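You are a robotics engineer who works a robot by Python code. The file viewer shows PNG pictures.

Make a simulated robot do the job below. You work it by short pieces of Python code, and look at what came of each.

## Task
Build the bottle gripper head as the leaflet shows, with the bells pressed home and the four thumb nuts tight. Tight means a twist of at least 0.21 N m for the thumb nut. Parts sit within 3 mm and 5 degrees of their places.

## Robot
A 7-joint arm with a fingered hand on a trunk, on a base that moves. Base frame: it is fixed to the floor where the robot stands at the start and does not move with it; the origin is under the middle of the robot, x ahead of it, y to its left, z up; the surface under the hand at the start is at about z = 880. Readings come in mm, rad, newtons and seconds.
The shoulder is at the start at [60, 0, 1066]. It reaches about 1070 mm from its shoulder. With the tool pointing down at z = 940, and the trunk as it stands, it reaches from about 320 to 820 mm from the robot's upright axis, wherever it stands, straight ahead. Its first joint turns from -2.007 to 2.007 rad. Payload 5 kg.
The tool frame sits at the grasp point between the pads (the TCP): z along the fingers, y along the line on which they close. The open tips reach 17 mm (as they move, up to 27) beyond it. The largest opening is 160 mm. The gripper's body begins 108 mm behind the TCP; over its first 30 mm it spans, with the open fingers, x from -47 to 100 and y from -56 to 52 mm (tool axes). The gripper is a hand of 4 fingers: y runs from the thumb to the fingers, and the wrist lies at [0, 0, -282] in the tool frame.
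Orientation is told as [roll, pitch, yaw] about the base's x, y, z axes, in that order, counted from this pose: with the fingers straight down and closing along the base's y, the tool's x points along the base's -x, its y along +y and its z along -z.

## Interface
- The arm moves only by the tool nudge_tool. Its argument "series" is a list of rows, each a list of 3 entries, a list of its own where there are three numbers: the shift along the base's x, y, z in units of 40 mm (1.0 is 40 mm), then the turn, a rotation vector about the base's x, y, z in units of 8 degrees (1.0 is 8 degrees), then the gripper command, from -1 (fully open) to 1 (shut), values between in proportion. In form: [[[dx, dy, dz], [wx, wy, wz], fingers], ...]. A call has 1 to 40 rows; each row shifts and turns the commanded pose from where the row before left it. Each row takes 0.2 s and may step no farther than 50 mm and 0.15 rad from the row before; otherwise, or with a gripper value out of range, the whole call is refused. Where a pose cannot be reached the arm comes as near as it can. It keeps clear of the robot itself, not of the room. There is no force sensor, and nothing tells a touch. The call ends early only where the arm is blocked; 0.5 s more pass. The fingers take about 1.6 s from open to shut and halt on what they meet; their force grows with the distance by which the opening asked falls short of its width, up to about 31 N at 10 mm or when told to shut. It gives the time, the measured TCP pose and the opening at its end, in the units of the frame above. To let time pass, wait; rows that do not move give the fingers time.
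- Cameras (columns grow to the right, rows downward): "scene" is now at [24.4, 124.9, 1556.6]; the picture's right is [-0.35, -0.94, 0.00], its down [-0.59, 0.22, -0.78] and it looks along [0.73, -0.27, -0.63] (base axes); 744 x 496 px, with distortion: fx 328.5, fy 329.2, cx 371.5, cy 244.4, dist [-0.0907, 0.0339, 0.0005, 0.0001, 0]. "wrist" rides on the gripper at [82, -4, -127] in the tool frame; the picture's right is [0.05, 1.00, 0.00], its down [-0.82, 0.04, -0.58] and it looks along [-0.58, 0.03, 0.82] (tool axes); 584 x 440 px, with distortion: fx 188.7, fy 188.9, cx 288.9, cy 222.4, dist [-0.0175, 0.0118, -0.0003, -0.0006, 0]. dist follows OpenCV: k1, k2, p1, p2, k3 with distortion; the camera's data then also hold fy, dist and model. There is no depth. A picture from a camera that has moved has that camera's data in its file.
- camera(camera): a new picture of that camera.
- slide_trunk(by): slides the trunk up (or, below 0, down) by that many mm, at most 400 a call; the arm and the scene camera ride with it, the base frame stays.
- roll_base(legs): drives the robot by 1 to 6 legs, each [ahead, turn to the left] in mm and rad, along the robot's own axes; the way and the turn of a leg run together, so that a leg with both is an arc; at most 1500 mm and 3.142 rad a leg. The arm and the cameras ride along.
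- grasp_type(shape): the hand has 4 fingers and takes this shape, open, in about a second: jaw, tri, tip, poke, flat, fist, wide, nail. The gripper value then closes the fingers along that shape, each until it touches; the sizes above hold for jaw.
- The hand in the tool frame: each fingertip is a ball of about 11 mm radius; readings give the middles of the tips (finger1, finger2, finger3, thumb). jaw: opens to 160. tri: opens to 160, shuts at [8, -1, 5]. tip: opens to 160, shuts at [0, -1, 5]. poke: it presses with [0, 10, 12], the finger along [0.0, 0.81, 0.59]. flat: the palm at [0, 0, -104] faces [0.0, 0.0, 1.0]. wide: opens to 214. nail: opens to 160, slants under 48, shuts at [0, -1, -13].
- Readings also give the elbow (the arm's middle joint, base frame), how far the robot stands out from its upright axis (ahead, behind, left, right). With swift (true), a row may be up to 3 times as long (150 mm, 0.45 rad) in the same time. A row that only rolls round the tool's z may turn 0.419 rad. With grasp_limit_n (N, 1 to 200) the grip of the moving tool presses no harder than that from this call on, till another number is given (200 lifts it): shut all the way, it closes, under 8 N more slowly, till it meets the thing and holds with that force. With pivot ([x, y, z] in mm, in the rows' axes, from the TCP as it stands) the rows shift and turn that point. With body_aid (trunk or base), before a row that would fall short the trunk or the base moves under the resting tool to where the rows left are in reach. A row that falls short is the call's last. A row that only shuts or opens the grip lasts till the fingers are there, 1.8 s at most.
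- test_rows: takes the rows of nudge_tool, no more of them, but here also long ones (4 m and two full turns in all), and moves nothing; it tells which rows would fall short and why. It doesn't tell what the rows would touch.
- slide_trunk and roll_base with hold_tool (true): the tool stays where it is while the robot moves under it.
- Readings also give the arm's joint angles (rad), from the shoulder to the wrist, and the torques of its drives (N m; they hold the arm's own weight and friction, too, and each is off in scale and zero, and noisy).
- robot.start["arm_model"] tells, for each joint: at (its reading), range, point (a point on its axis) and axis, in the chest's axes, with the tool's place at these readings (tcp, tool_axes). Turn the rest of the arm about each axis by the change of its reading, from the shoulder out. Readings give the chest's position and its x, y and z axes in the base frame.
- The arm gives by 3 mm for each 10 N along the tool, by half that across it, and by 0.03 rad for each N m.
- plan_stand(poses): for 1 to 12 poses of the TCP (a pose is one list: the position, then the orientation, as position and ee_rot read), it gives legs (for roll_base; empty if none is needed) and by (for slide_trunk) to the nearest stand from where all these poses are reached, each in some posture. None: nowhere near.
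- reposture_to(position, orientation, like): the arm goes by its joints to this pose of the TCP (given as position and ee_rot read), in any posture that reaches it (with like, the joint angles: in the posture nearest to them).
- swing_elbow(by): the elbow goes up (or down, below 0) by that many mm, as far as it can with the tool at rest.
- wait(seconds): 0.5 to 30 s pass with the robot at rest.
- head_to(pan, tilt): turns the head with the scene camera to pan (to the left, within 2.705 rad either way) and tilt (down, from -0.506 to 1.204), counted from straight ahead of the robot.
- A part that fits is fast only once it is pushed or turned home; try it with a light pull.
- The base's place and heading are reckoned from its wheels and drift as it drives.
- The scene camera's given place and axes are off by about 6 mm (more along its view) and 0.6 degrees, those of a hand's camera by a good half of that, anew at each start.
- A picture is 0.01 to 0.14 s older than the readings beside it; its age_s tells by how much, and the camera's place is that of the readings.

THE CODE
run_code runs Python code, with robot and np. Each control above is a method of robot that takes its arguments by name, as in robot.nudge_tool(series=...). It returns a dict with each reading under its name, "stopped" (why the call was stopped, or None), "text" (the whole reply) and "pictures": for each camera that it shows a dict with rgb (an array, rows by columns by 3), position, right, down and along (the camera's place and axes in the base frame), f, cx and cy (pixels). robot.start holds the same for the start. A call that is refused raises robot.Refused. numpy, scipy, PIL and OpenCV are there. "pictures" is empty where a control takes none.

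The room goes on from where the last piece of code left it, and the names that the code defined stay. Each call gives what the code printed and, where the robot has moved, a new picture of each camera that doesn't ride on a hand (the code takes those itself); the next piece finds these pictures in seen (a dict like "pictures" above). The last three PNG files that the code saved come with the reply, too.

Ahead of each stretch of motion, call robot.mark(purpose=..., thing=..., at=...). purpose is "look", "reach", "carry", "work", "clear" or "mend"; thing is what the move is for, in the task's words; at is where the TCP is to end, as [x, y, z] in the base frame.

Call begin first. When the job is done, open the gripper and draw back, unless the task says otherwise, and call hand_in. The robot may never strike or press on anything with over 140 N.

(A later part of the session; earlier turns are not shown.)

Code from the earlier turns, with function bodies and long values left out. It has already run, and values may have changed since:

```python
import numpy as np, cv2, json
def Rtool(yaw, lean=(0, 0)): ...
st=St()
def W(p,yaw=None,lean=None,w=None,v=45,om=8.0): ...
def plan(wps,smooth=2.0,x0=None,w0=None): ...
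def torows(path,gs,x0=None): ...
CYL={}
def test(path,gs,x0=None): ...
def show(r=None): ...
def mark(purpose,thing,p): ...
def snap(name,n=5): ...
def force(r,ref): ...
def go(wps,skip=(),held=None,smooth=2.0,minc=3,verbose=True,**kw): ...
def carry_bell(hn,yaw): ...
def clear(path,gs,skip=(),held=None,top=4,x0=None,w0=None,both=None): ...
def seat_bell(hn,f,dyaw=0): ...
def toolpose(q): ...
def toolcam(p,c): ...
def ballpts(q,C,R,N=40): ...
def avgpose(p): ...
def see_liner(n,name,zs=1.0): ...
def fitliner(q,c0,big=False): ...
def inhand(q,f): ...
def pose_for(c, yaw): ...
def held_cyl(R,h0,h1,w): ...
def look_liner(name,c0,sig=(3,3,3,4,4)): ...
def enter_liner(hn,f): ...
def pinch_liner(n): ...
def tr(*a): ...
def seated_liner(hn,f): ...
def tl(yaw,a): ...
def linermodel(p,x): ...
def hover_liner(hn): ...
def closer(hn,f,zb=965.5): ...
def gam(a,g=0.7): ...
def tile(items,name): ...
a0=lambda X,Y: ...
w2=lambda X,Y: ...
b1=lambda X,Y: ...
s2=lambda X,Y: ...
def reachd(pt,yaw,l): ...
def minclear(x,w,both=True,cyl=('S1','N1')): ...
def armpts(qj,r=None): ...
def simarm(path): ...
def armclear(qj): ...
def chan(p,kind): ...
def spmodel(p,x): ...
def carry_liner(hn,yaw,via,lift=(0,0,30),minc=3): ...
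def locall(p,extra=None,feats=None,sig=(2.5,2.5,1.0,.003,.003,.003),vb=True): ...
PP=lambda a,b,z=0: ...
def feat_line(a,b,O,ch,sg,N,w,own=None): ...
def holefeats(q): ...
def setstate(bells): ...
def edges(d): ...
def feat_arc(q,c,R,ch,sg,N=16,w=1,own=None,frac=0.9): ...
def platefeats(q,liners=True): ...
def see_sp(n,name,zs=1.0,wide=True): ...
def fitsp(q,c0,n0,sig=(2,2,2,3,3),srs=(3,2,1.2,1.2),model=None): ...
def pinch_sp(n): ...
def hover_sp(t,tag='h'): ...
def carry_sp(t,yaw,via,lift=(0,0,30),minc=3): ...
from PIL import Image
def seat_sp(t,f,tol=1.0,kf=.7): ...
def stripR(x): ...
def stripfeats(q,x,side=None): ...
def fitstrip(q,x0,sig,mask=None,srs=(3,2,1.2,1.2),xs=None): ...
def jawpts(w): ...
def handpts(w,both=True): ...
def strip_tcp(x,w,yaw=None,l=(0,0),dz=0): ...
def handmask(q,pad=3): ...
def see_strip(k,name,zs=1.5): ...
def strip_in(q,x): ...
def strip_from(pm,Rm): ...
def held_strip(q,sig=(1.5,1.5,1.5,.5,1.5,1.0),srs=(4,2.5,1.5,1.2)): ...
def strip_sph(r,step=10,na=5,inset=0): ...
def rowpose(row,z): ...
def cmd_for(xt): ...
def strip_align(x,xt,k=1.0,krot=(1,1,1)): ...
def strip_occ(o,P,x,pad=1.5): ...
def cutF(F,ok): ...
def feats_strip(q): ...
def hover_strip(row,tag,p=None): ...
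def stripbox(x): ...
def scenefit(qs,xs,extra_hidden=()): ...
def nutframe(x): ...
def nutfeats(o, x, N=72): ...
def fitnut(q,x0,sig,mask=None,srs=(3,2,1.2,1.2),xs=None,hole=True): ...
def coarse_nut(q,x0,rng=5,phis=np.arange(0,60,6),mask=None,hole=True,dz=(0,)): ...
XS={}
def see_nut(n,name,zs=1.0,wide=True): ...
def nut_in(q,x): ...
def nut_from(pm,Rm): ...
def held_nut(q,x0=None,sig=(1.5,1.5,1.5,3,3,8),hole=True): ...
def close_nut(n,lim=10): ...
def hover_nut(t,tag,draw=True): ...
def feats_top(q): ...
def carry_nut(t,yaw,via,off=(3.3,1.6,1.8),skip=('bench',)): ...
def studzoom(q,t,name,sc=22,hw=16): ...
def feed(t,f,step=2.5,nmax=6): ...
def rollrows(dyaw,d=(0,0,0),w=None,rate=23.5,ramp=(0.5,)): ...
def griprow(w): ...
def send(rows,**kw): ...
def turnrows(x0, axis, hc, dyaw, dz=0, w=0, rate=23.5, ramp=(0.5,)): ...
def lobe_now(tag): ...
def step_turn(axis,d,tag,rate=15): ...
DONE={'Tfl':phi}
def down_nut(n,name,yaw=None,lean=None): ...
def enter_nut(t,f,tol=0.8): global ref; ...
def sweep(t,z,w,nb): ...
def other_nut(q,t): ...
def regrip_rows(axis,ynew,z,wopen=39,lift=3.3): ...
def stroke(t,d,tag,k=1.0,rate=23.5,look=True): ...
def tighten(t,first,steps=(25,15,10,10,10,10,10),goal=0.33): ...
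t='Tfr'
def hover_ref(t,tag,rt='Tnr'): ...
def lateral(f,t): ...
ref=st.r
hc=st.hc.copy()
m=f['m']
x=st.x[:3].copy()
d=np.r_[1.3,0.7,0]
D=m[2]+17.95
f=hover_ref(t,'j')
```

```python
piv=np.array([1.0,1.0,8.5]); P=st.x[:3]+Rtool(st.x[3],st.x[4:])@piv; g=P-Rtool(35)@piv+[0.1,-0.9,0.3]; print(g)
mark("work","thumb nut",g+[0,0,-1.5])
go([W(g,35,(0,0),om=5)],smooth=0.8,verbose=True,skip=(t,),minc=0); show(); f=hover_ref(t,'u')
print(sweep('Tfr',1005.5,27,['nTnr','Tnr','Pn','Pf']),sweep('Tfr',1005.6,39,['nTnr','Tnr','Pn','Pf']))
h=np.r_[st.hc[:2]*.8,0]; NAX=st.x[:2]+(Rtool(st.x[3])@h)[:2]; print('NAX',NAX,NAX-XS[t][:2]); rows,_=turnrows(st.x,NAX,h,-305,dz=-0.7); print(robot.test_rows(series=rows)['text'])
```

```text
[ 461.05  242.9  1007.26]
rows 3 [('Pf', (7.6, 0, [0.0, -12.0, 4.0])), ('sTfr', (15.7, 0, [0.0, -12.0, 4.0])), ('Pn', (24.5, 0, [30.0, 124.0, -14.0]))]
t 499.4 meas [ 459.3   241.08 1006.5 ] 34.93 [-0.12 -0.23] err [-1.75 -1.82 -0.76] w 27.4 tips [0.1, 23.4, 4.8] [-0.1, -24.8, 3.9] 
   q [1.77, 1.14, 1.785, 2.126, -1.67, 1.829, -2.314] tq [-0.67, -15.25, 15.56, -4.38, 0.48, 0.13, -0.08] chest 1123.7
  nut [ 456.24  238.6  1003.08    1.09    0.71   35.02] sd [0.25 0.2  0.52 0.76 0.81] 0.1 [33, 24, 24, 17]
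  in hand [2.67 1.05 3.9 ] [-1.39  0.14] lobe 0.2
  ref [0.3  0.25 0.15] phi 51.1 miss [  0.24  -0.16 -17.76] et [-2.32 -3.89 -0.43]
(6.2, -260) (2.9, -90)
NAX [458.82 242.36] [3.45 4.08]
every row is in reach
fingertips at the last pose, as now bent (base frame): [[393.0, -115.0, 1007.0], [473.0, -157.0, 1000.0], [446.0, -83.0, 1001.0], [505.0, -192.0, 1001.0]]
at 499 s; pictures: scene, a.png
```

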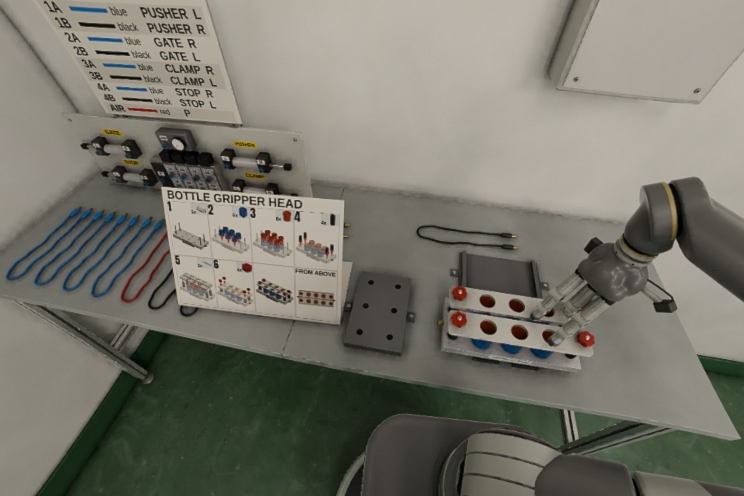

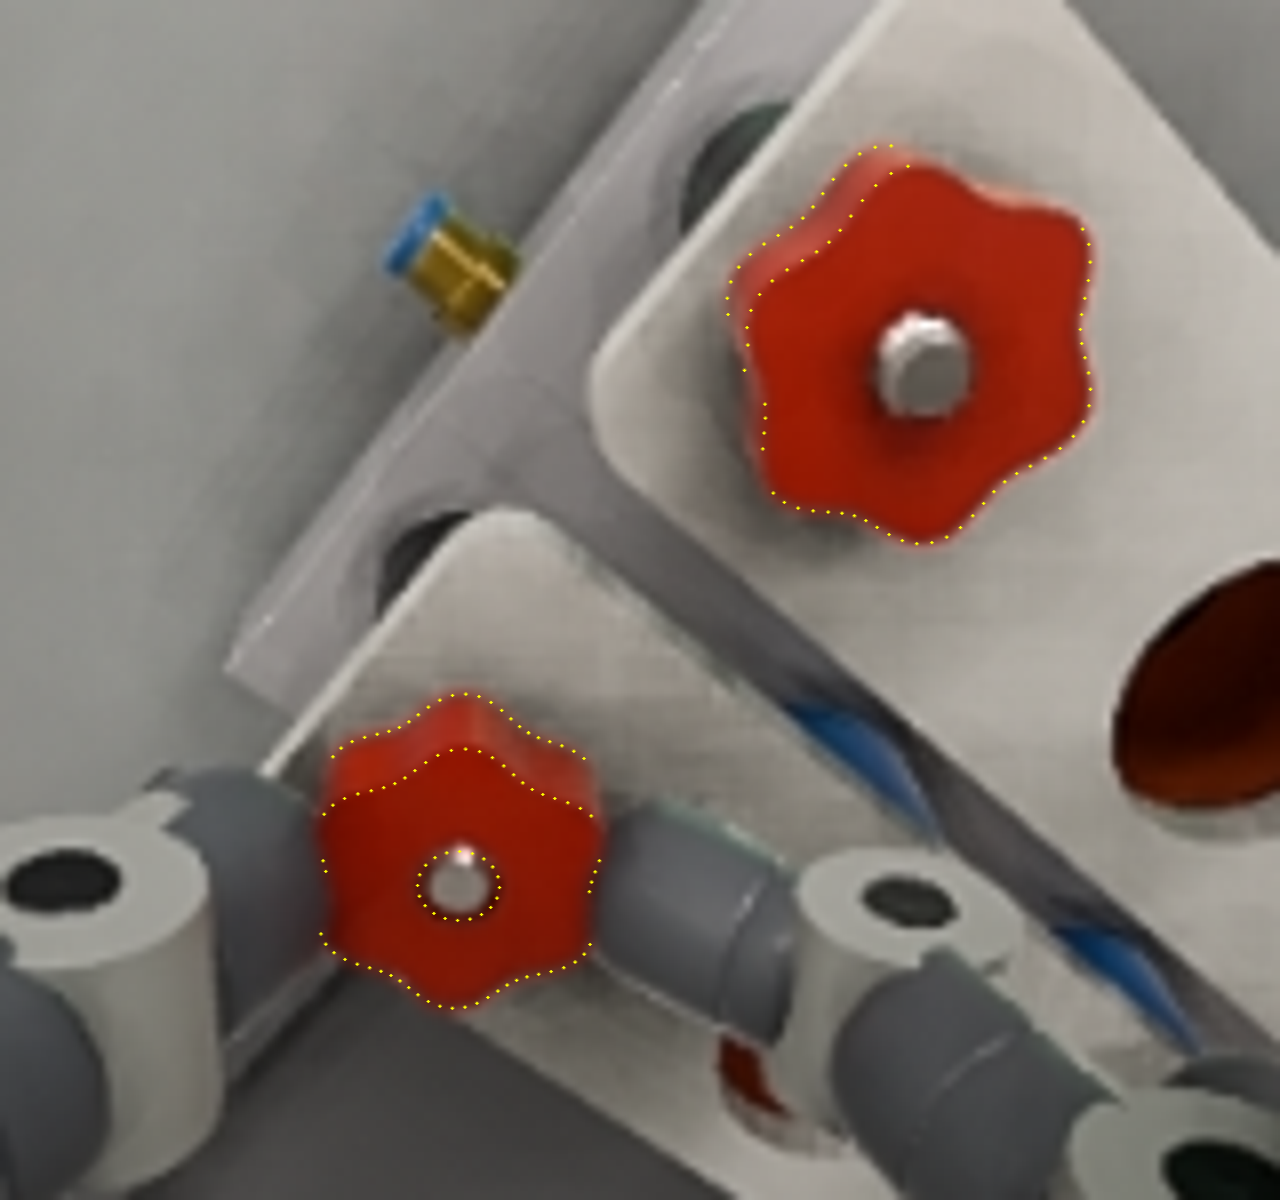

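```python
h=np.array([2.3,0.7,0]); NAX=XS[t][:2]+[2.7,3.3]
rows,_=turnrows(st.x,NAX,h,-305,dz=-0.7); r=send(rows); show(); f=hover_nut(t,'s1'); other_nut(f['q'],'Tnr'); print(r['elbow'])
```

```text
t 502.8 meas [ 456.58  243.44 1005.3 ] -270.12 [-0.23  0.  ] err [-2.18 -0.45 -1.26] w 26.7 tips [0.1, 23.4, 4.8] [0.2, -23.8, 4.6] 
   q [1.627, 1.583, 2.002, 2.138, -2.33, 2.51, 2.759] tq [-0.15, -18.53, 14.75, -2.23, 0.24, 0.18, -0.05] chest 1124.7
  loc [ 0.61 -2.48 -0.14] [-2.79  2.62  1.23] sd [0.13 0.19 0.31] 0.1 [10, 14, 38, 9, 30, 36, 38, 10, 38, 36, 36, 36]
  nut [ 455.17  238.61 1001.63   -0.09    0.33   30.78] sd [0.1  0.31 0.53 0.95 0.73] 0.1 [33, 23, 24, 11]
  in hand [3.12 1.8  4.15] [-0.44  0.09] lobe -1.0
  miss [ -0.17   0.23 -19.07] et [-1.79 -2.17 -0.77]
  other nut Tnr [390.73 239.92 998.89  50.75] was 50.7 [22, 22, 22]
[139.9, -52.1, 1137.0]
at 503 s; pictures: scene, a.png
```

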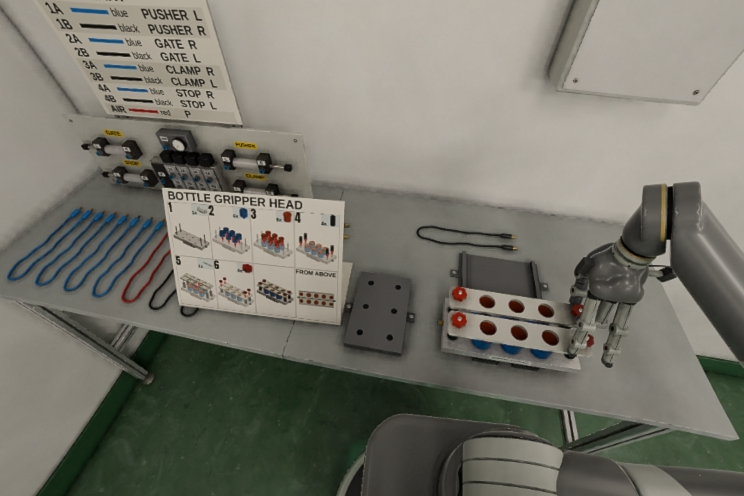

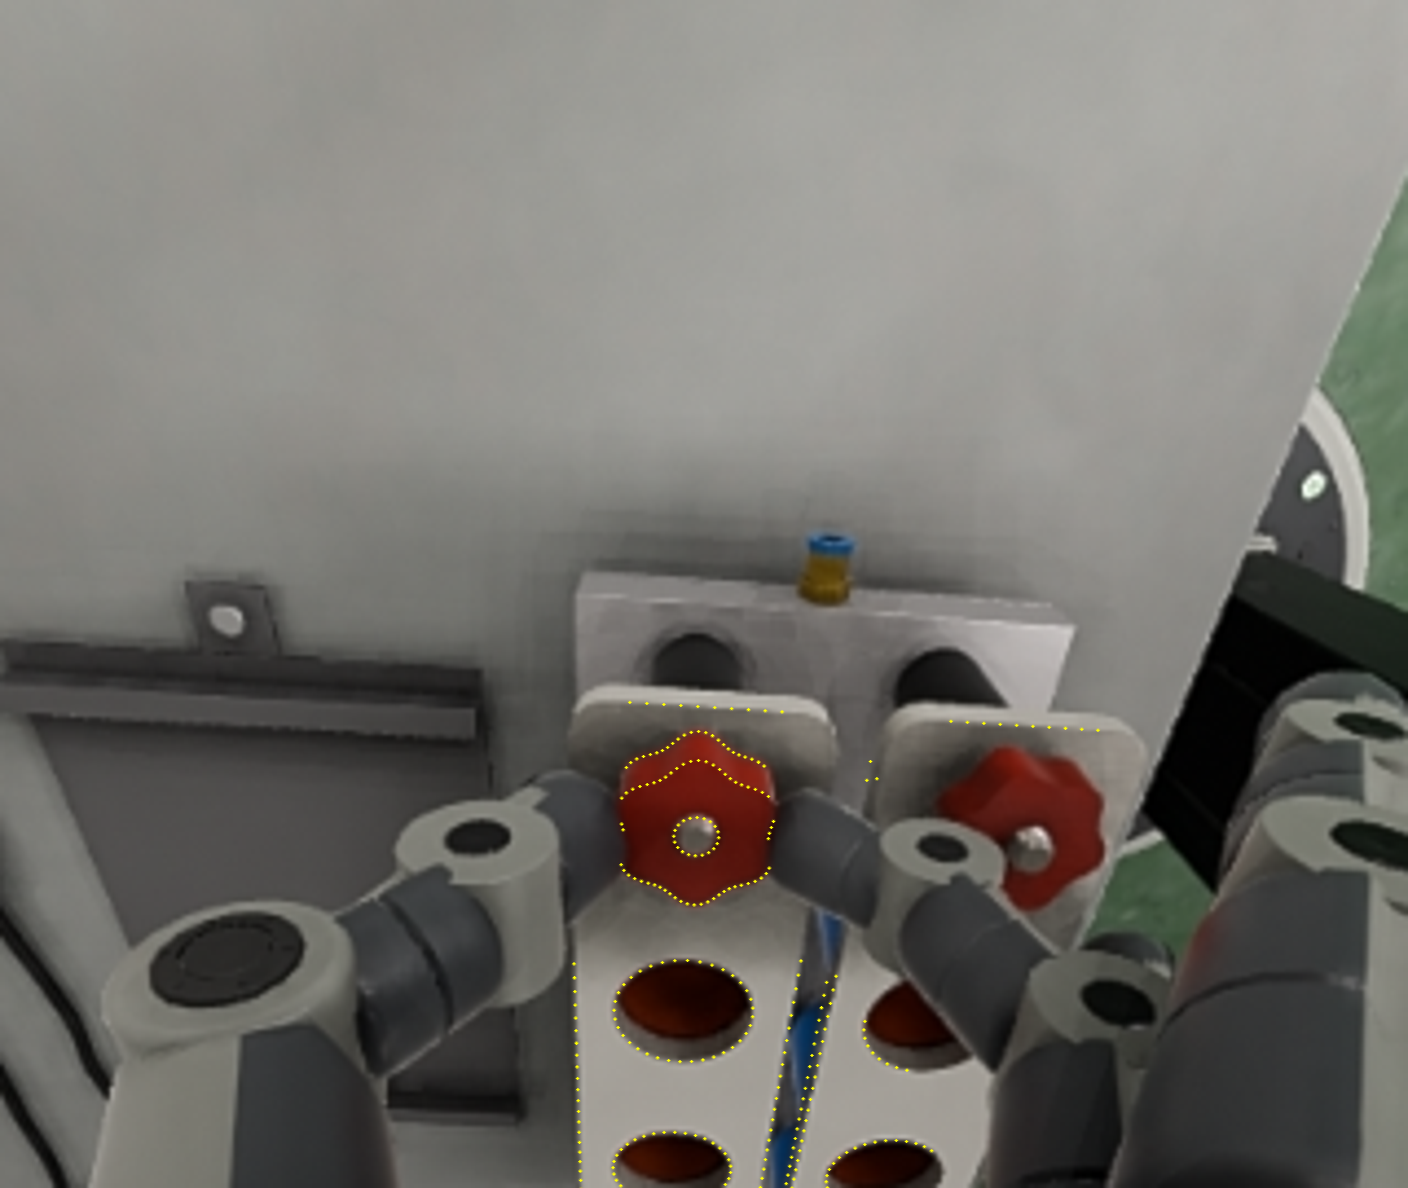

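```python
NAX=XS[t][:2]+[2.3,2.8]
rows,x1=regrip_rows(NAX,31,1005.8); tt=robot.test_rows(series=rows)['text']; assert tt.startswith('every'),tt
send(rows,grasp_limit_n=12); show(); f=hover_ref(t,'r1')
if np.hypot(*st.hc[:2])<3:
    f=stroke(t,303,'s2',0.8); other_nut(f['q'],'Tnr')
```

```text
t 508.2 meas [ 456.89  239.63 1003.4 ] 31.21 [ 0.07 -0.23] err [-0.78 -1.46 -2.4 ] w 27.3 tips [0.5, 22.2, 5.3] [0.9, -25.7, 3.4] 
   q [1.773, 1.159, 1.785, 2.131, -1.691, 1.845, -2.253] tq [-0.6, -15.91, 15.76, -4.5, 0.11, 0.12, -0.06] chest 1123.5
  nut [ 455.02  237.68 1001.78   -7.25   -5.4    31.25] sd [0.35 0.25 0.6  1.16 1.35] 0.28 [31, 8, 24, 18]
  in hand [0.8  0.77 1.84] [ 9.07 -0.43] lobe 0.6
  ref [0.35 0.17 0.08] phi 51.2 miss [  1.5    0.86 -18.79] et [-1.9  -3.83 -2.27]
t 512.4 meas [ 455.89  239.73 1003.8 ] -271.78 [-0.11  0.06] err [-1.55 -2.18 -2.  ] w 26.7 tips [0.0, 22.1, 6.0] [0.9, -25.7, 3.4] 
   q [1.623, 1.602, 2.014, 2.138, -2.384, 2.562, 2.745] tq [0.49, -19.4, 18.43, -1.77, 0.3, 0.41, -0.02] chest 1123.6
  loc [-0.37 -1.08  0.28] [-0.73  0.08 -2.42] sd [0.13 0.2  0.33] 0.1 [10, 12, 34, 10, 26, 24, 36, 10, 37, 36, 36, 26]
  nut [ 454.53  238.43 1000.58   -0.83   -0.87   32.44] sd [0.09 0.32 0.5  0.98 0.8 ] 0.11 [38, 22, 22, 12]
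  in hand [-0.13  0.55  3.36] [1.   0.77] lobe -4.4
  miss [ -0.58   0.41 -20.12] et [-2.37 -3.61 -1.87]
  other nut Tnr [390.23 239.81 998.95  50.18] was 50.7 [20, 17, 21]
at 512 s; pictures: scene, a.png
```

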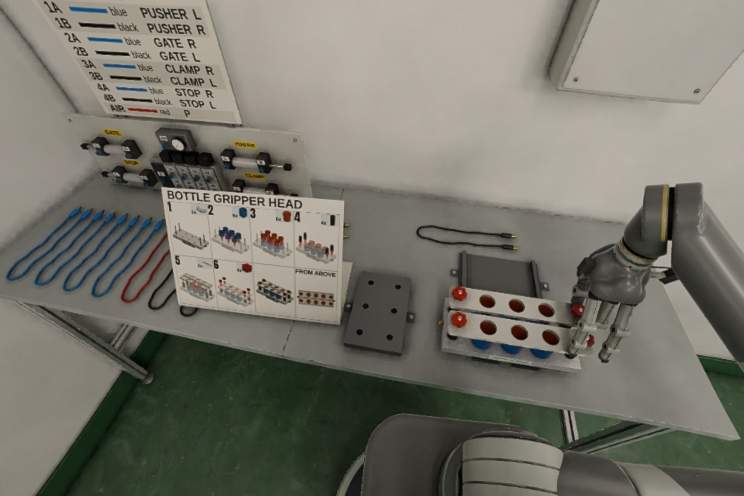

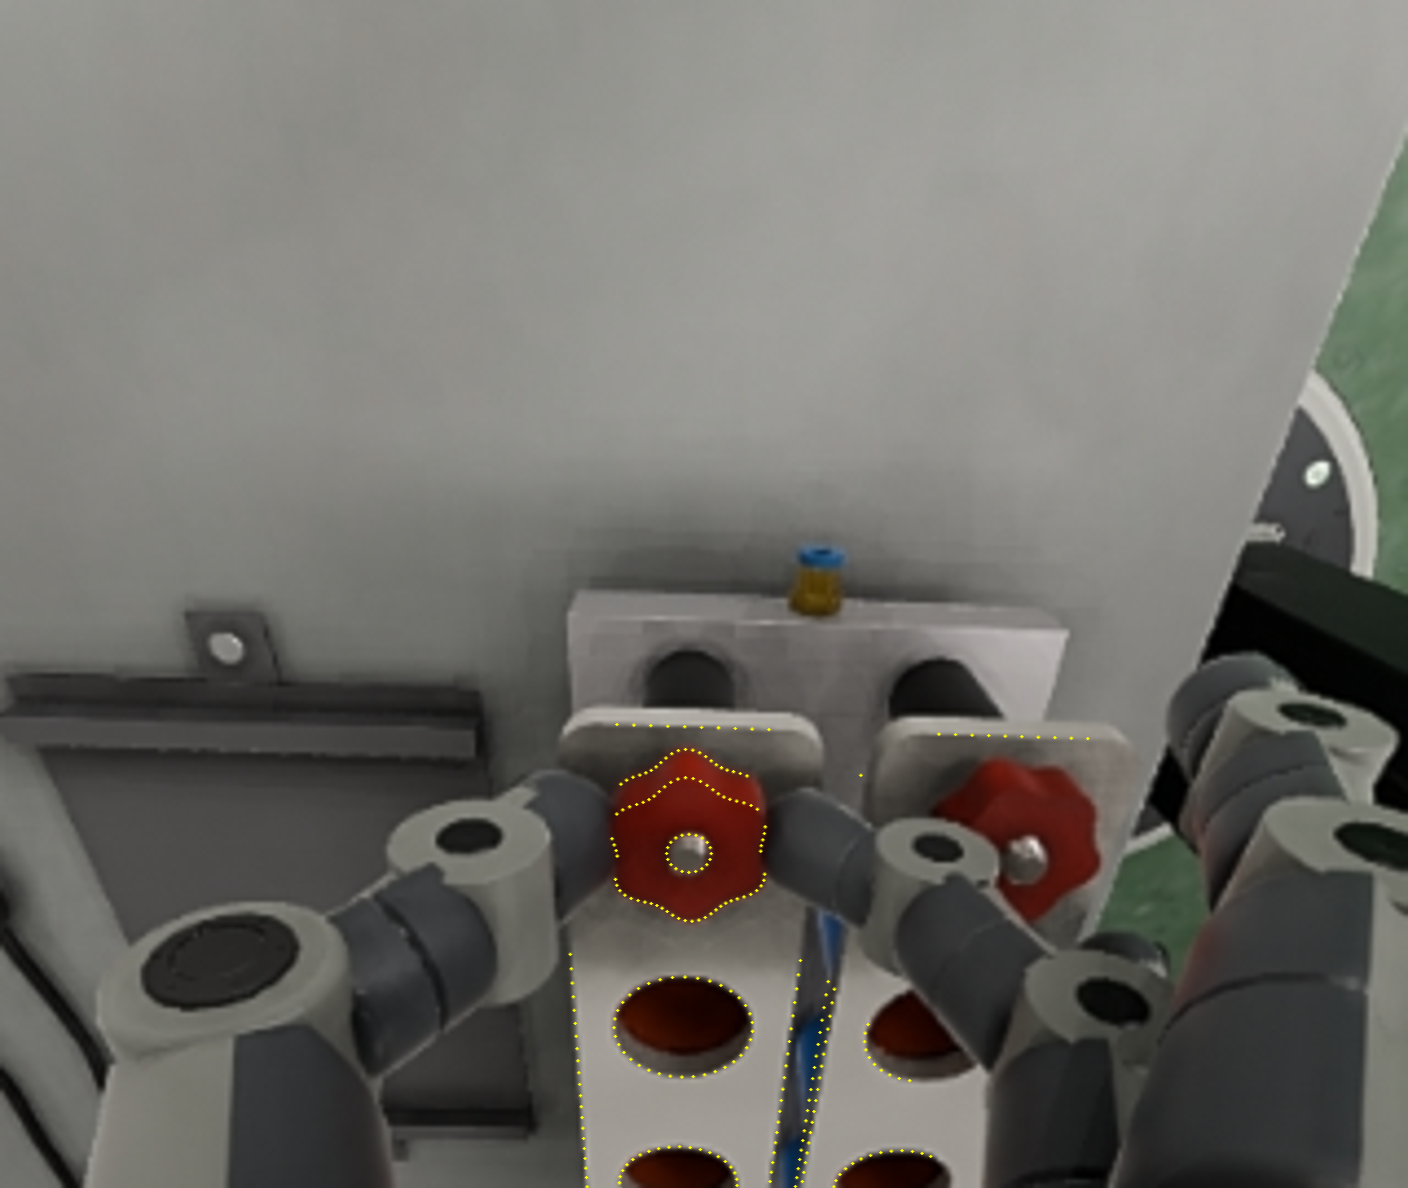

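```python
NAX=XS[t][:2]+[2.3,3.1]
rows,x1=regrip_rows(NAX,32.4,1006.0); tt=robot.test_rows(series=rows)['text']; assert tt.startswith('every'),tt
send(rows,grasp_limit_n=12); show(); st.hc=np.array([0,0.6,4.2]); st.hn=np.array([0,0,-1.]); st.hl=np.array([-1.,0,0]); f=hover_ref(t,'r2')
assert np.hypot(*st.hc[:2])<3
f=stroke(t,304,'s3',0.8); other_nut(f['q'],'Tnr')
ynew=-27+((f['x'][5]+27+30)%60-30); print('ynew',ynew,'tq7',st.r['joint torques'][6])
rows,x1=regrip_rows(NAX,ynew,1005.5); tt=robot.test_rows(series=rows)['text']
if tt.startswith('every') and abs(ynew+27)<12 and np.hypot(*st.hc[:2])<3:
    send(rows,grasp_limit_n=22); show(); f=hover_nut(t,'r3'); print(lobe_now('Tfr_l0'),st.hc)
```

```text
t 517.8 meas [ 456.71  238.84 1004.  ] 32.47 [ 0.25 -0.18] err [-0.96 -2.54 -2.  ] w 28.7 tips [-0.2, 23.7, 5.7] [0.9, -25.7, 3.4] 
   q [1.77, 1.166, 1.789, 2.131, -1.7, 1.857, -2.278] tq [-0.66, -15.55, 16.1, -4.3, 0.55, 0.3, -0.08] chest 1123.4
  nut [ 456.34  238.69 1000.2     0.38    0.1    32.92] sd [0.27 0.2  0.52 0.81 0.86] 0.1 [33, 23, 24, 14]
  in hand [-0.69  1.06  3.62] [-0.01  0.2 ] lobe -0.2
  ref [ 0.32  0.37 -0.24] phi 50.8 miss [  0.55   0.01 -20.27] et [-1.61 -4.34 -1.95]
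t 521.2 meas [ 456.77  239.2  1003.9 ] -271.61 [-0.23  0.12] err [-1.75 -2.63 -2.1 ] w 26.3 tips [-0.2, 23.6, 5.6] [-0.6, -24.9, 4.2] 
   q [1.625, 1.574, 2.019, 2.128, -2.344, 2.539, 2.756] tq [-0.29, -18.85, 16.92, -1.38, 1.44, 0.8, -0.01] chest 1114.7
  loc [-0.62 -0.96 -0.13] [-1.63 -0.16 -1.61] sd [0.13 0.2  0.33] 0.1 [10, 10, 35, 10, 26, 25, 37, 10, 37, 36, 36, 27]
  nut [454.52 238.76 999.07  -0.54  -0.53  34.24] sd [0.13 0.34 0.56 1.08 0.79] 0.11 [30, 23, 24, 10]
  in hand [-0.35  1.4   4.78] [0.61 0.37] lobe -5.9
  miss [ -0.68   0.63 -21.64] et [-2.62 -3.46 -2.15]
  other nut Tnr [390.3  239.92 998.86  50.48] was 50.7 [21, 16, 22]
ynew -25.7565921291245 tq7 -0.01
t 526.3 meas [ 455.65  240.49 1003.5 ] -25.74 [ 0.23 -0.05] err [-2.02 -0.89 -2.  ] w 26.6 tips [-0.2, 22.6, 6.3] [-0.6, -24.9, 4.2] 
   q [1.759, 1.204, 1.829, 2.122, -1.752, 1.936, -1.283] tq [-0.19, -15.85, 17.35, -4.49, -0.06, -0.21, -0.08] chest 1114.4
  loc [-0.87 -1.96 -1.65] [4.36 1.62 2.77] sd [0.06 0.06 0.19] 0.28 [24, 43, 36, 30, 6, 38, 44, 23, 36, 28, 32]
  nut [455.58 238.51 998.69  -4.23   5.47  33.32] sd [0.36 0.2  0.55 1.3  1.17] 0.22 [33, 14, 24, 14]
  in hand [-1.13  1.23  4.82] [6.53 3.32] lobe 0.9
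  miss [  1.5   -1.44 -21.89] et [-3.62 -3.53 -1.99]
(np.float64(-0.9654870985751245), np.float64(33.088103452580256)) [-1.48  1.05  5.17]
at 526 s; pictures: scene, a.png, b.png
```

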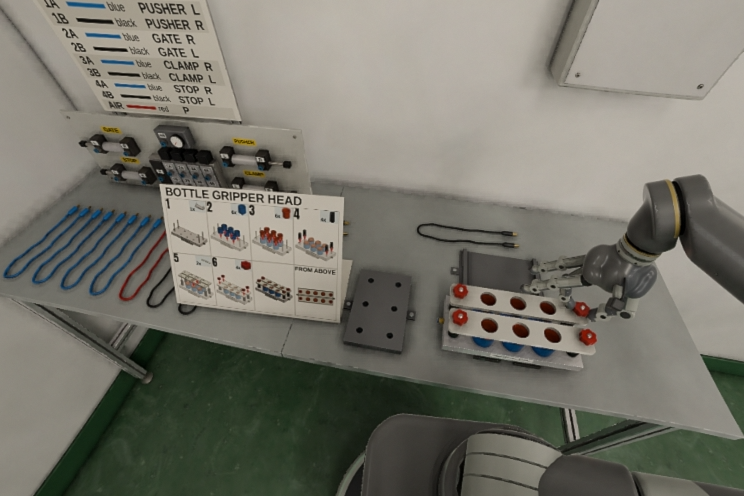

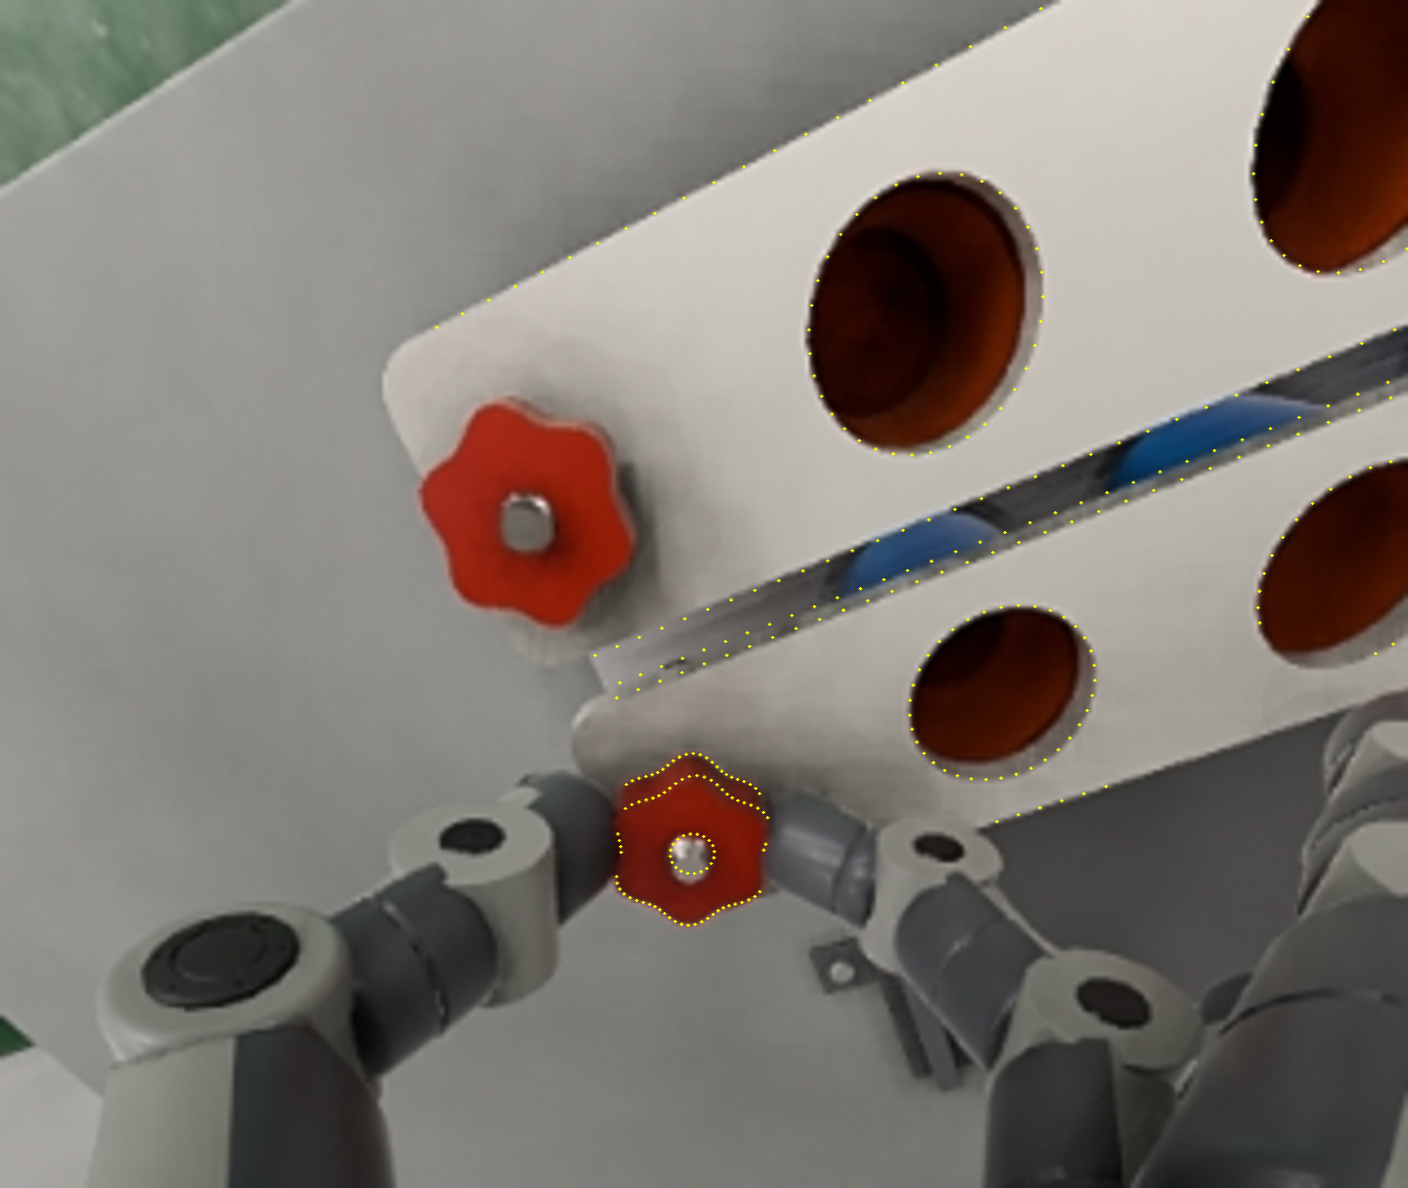

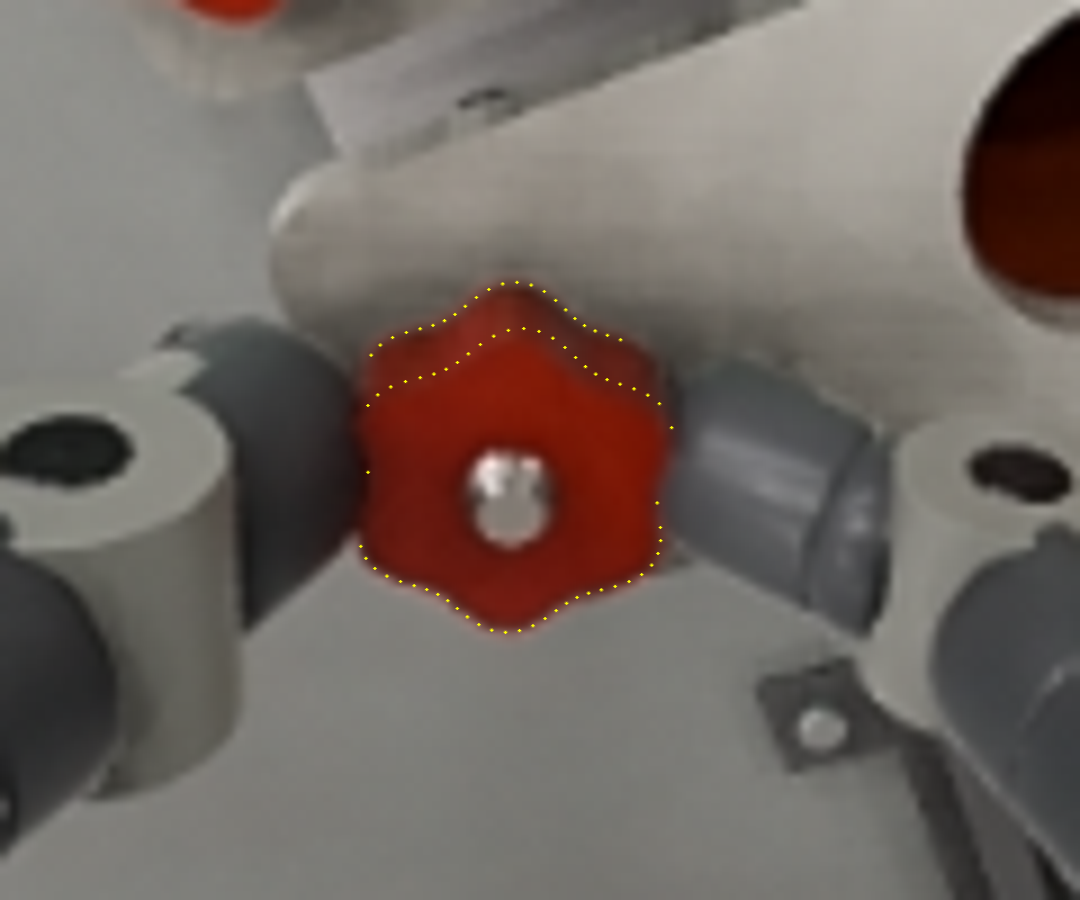

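```python
o=tighten('Tfr',200,steps=(22,13,10,8,8),goal=0.36); print(o); show()
```

```text
yaw -226 meas -225.37 tq7 0.19 lag 10.7 phi 25.2 w 25.7 hc [-1.27  2.14  5.61] z 1003.5
yaw -248 meas -246.86 tq7 0.28 lag 13.0 phi 6.4 w 25.7 hc [-1.82  2.39  5.78] z 1003.0
yaw -261 meas -260.09 tq7 0.39 lag 15.9 phi 55.9 w 25.7 hc [-1.99  2.49  5.87] z 1003.7
[0.19, 0.28, 0.39]
t 531.4 meas [ 457.4   239.15 1003.7 ] -260.09 [ 0.2  -0.14] err [-2.71 -1.44 -1.8 ] w 25.7 tips [0.5, 22.5, 5.9] [-0.1, -24.0, 4.1] 
   q [1.637, 1.539, 1.991, 2.119, -2.271, 2.466, 2.597] tq [-1.44, -18.33, 16.41, -2.77, -0.48, -0.24, 0.39] chest 1116.3
at 531 s; pictures: scene, b.png
```

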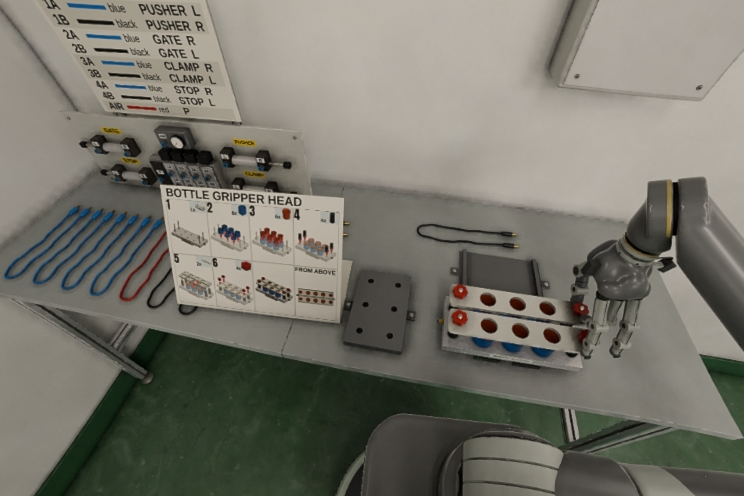

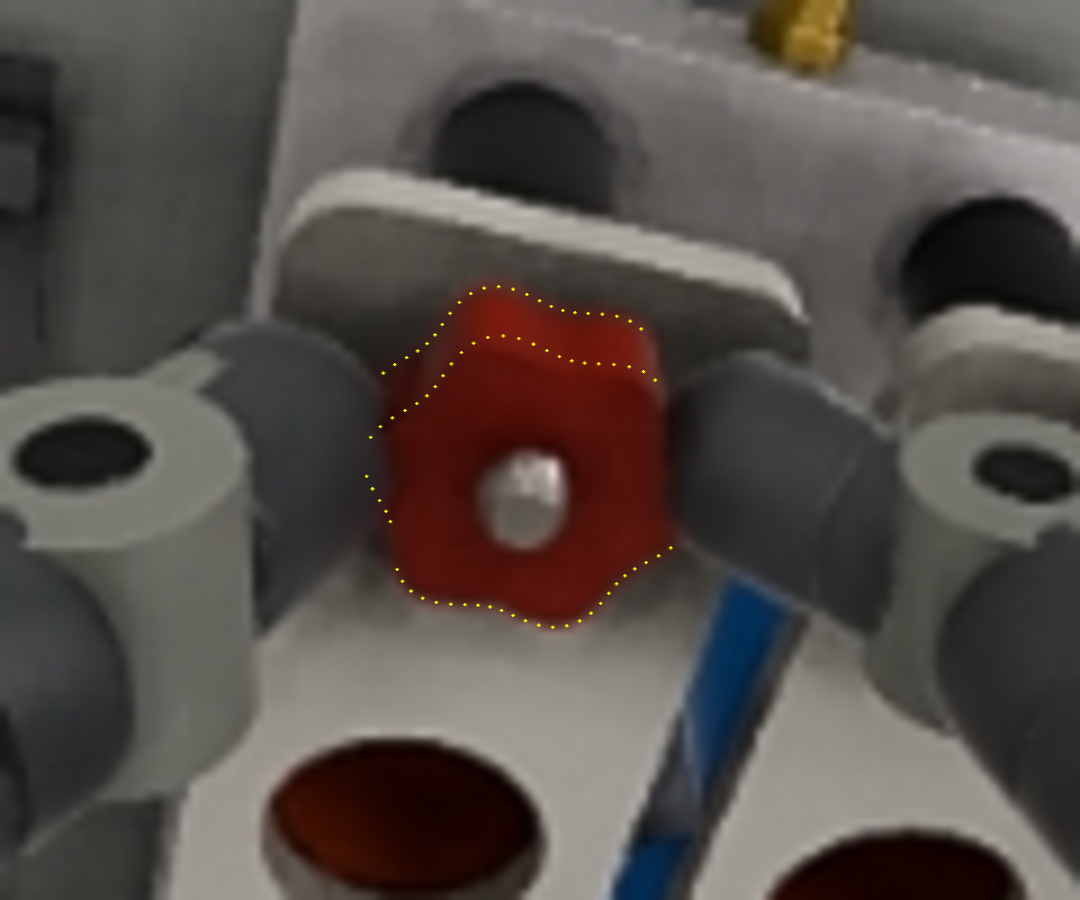

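```python
x=st.x[:3].copy(); CYL['nTfr']=[XS['Tfr'][:2].copy(),16,982,998.6]; DONE['Tfr']=56.0
end=np.array([445,200,1135.])
mark("clear","thumb nut",end)
wps=[W(x+[0,0,18],v=9,w=39),W(x+[0,-4,55],v=28),W(end,w=160,v=30)]
pa,ga=plan(wps,w0=39); print(len(pa),ga,clear(pa,ga,skip=('Tfr','nTfr'),w0=39)); tt=test(pa,ga); assert tt.startswith('every'),tt
rows=griprow(39)+torows(pa,ga)+griprow(160)
r=robot.nudge_tool(series=rows,grasp_limit_n=200); st.r=r; st.x=pa[-1].copy(); st.w=160; print(r['stopped']); show()
p=snap('final',5); q=locall(p,None,feats_top)
for k in('Tfr','Tnr','Tfl','Tnl'):
    try: other_nut(q,k)
    except Exception as e: print(k,e)
Image.fromarray(p['rgb'].astype(np.uint8)).resize((1460,1100),Image.LANCZOS).save('a.png')
```

```text
9 [39, 39, 39, 39, 39, 160, 160, 160, 160] [('Pf', (7.2, 0, [0.0, 30.0, 6.0])), ('nTnr', (7.5, 0, [0.0, 40.0, -7.0])), ('Pn', (11.3, 0, [0.0, 30.0, 6.0])), ('Tnr', (14.0, 0, [0.0, 45.0, -13.0]))]
None
t 534.8 meas [ 441.99  199.7  1132.6 ] -260.55 [ 0.02 -0.11] err [-3.01 -0.3  -2.4 ] w 160.1 tips [0.1, 90.9, 6.0] [0.6, -92.8, 4.5] 
   q [1.723, 1.258, 2.103, 1.892, -2.077, 2.525, 2.375] tq [0.26, -18.51, 15.07, -4.36, -0.04, 0.1, -0.07] chest 1115.6
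  loc [-0.65 -0.13 -0.88] [ 2.56  0.62 -0.27] sd [0.38 0.29 0.43] 0.11 [60, 10, 55, 60, 35, 35, 36, 60, 10, 60, 34, 36, 35]
  other nut Tfr [454.91 238.63 998.01  58.41] was 56.0 [36, 20, 21]
  other nut Tnr [390.78 239.85 998.04  51.39] was 50.7 [32, 24, 24]
  other nut Tfl [460.37 495.26 999.84  16.13] was 17.6 [32, 25, 25]
  other nut Tnl [396.15 496.41 999.77  12.05] was 9.9 [35, 25, 24]
at 535 s; pictures: scene, a.png
```

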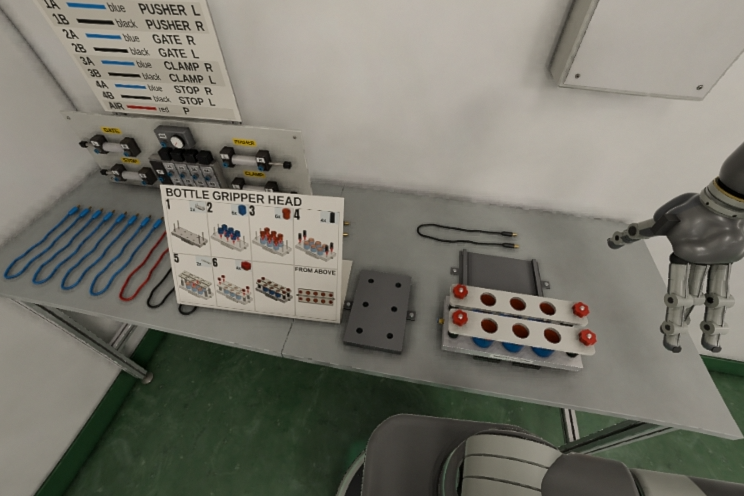

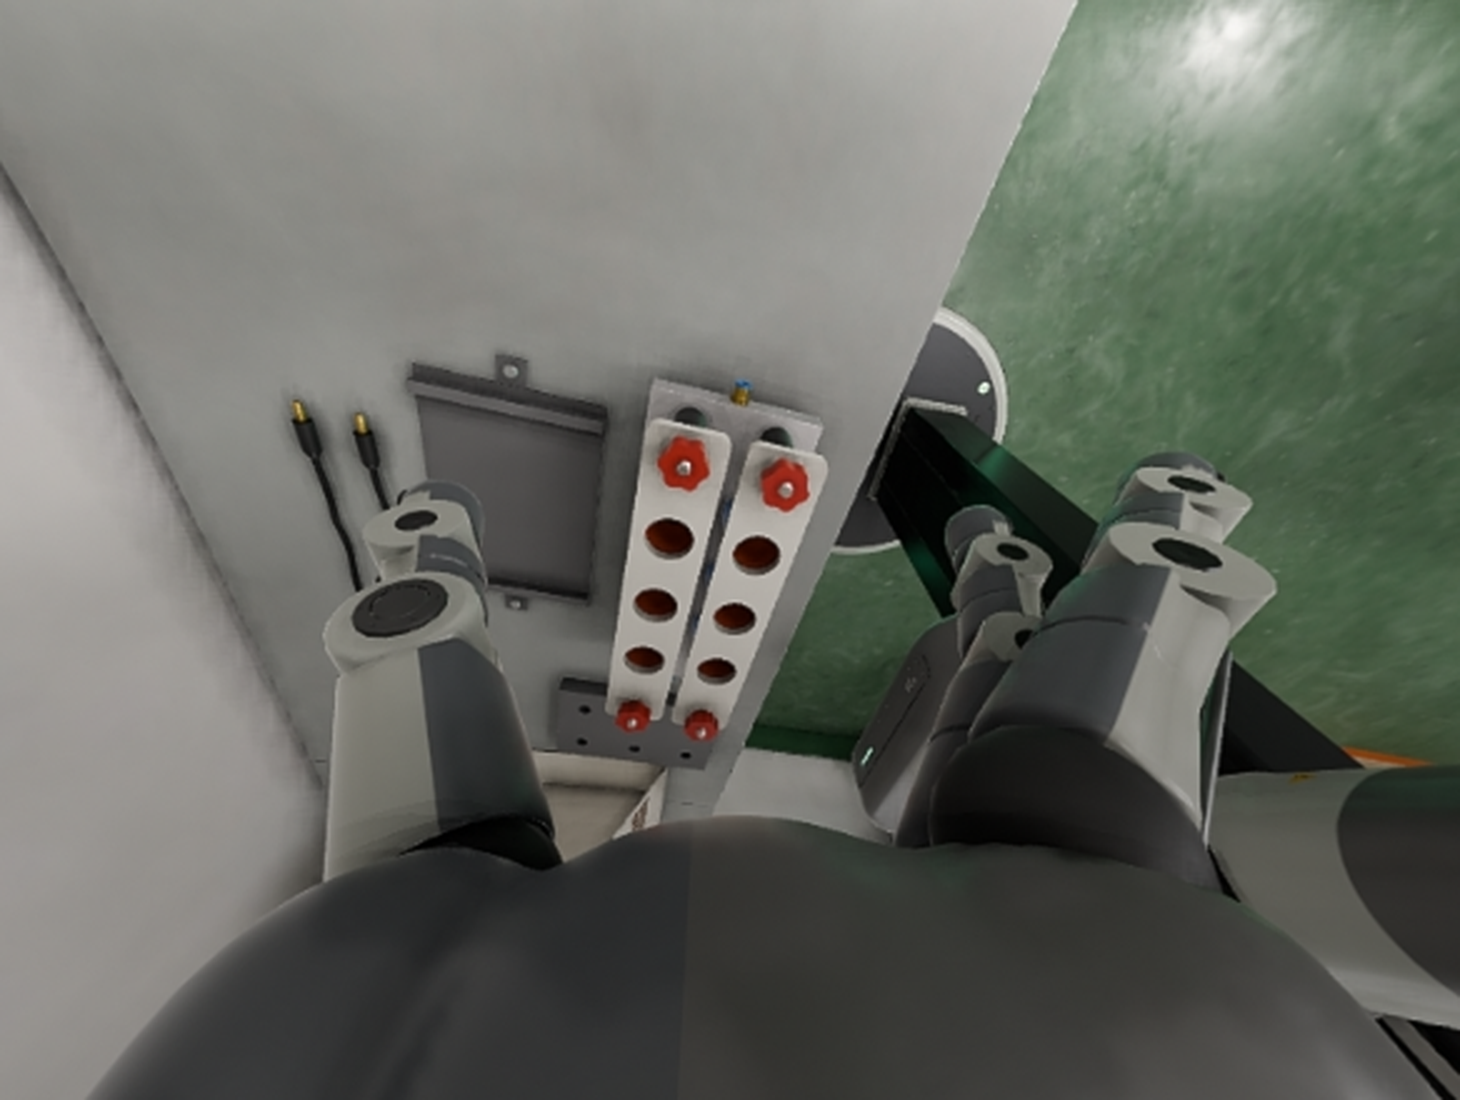

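```python
ims=[robot.camera(camera='scene')['pictures']['scene']['rgb'].astype(float) for i in range(6)]
I=np.mean(ims,0).clip(0,255).astype(np.uint8)
Image.fromarray(I[180:330,155:355]).resize((1400,1050),Image.LANCZOS).save('a.png')
Image.fromarray(I[265:385,425:615]).resize((1330,840),Image.LANCZOS).save('b.png')
Image.fromarray(p['rgb'].astype(np.uint8)[140:310,225:345]).resize((840,1190),Image.LANCZOS).save('c.png')
```

```text
at 535 s; pictures: a.png, b.png, c.png
```

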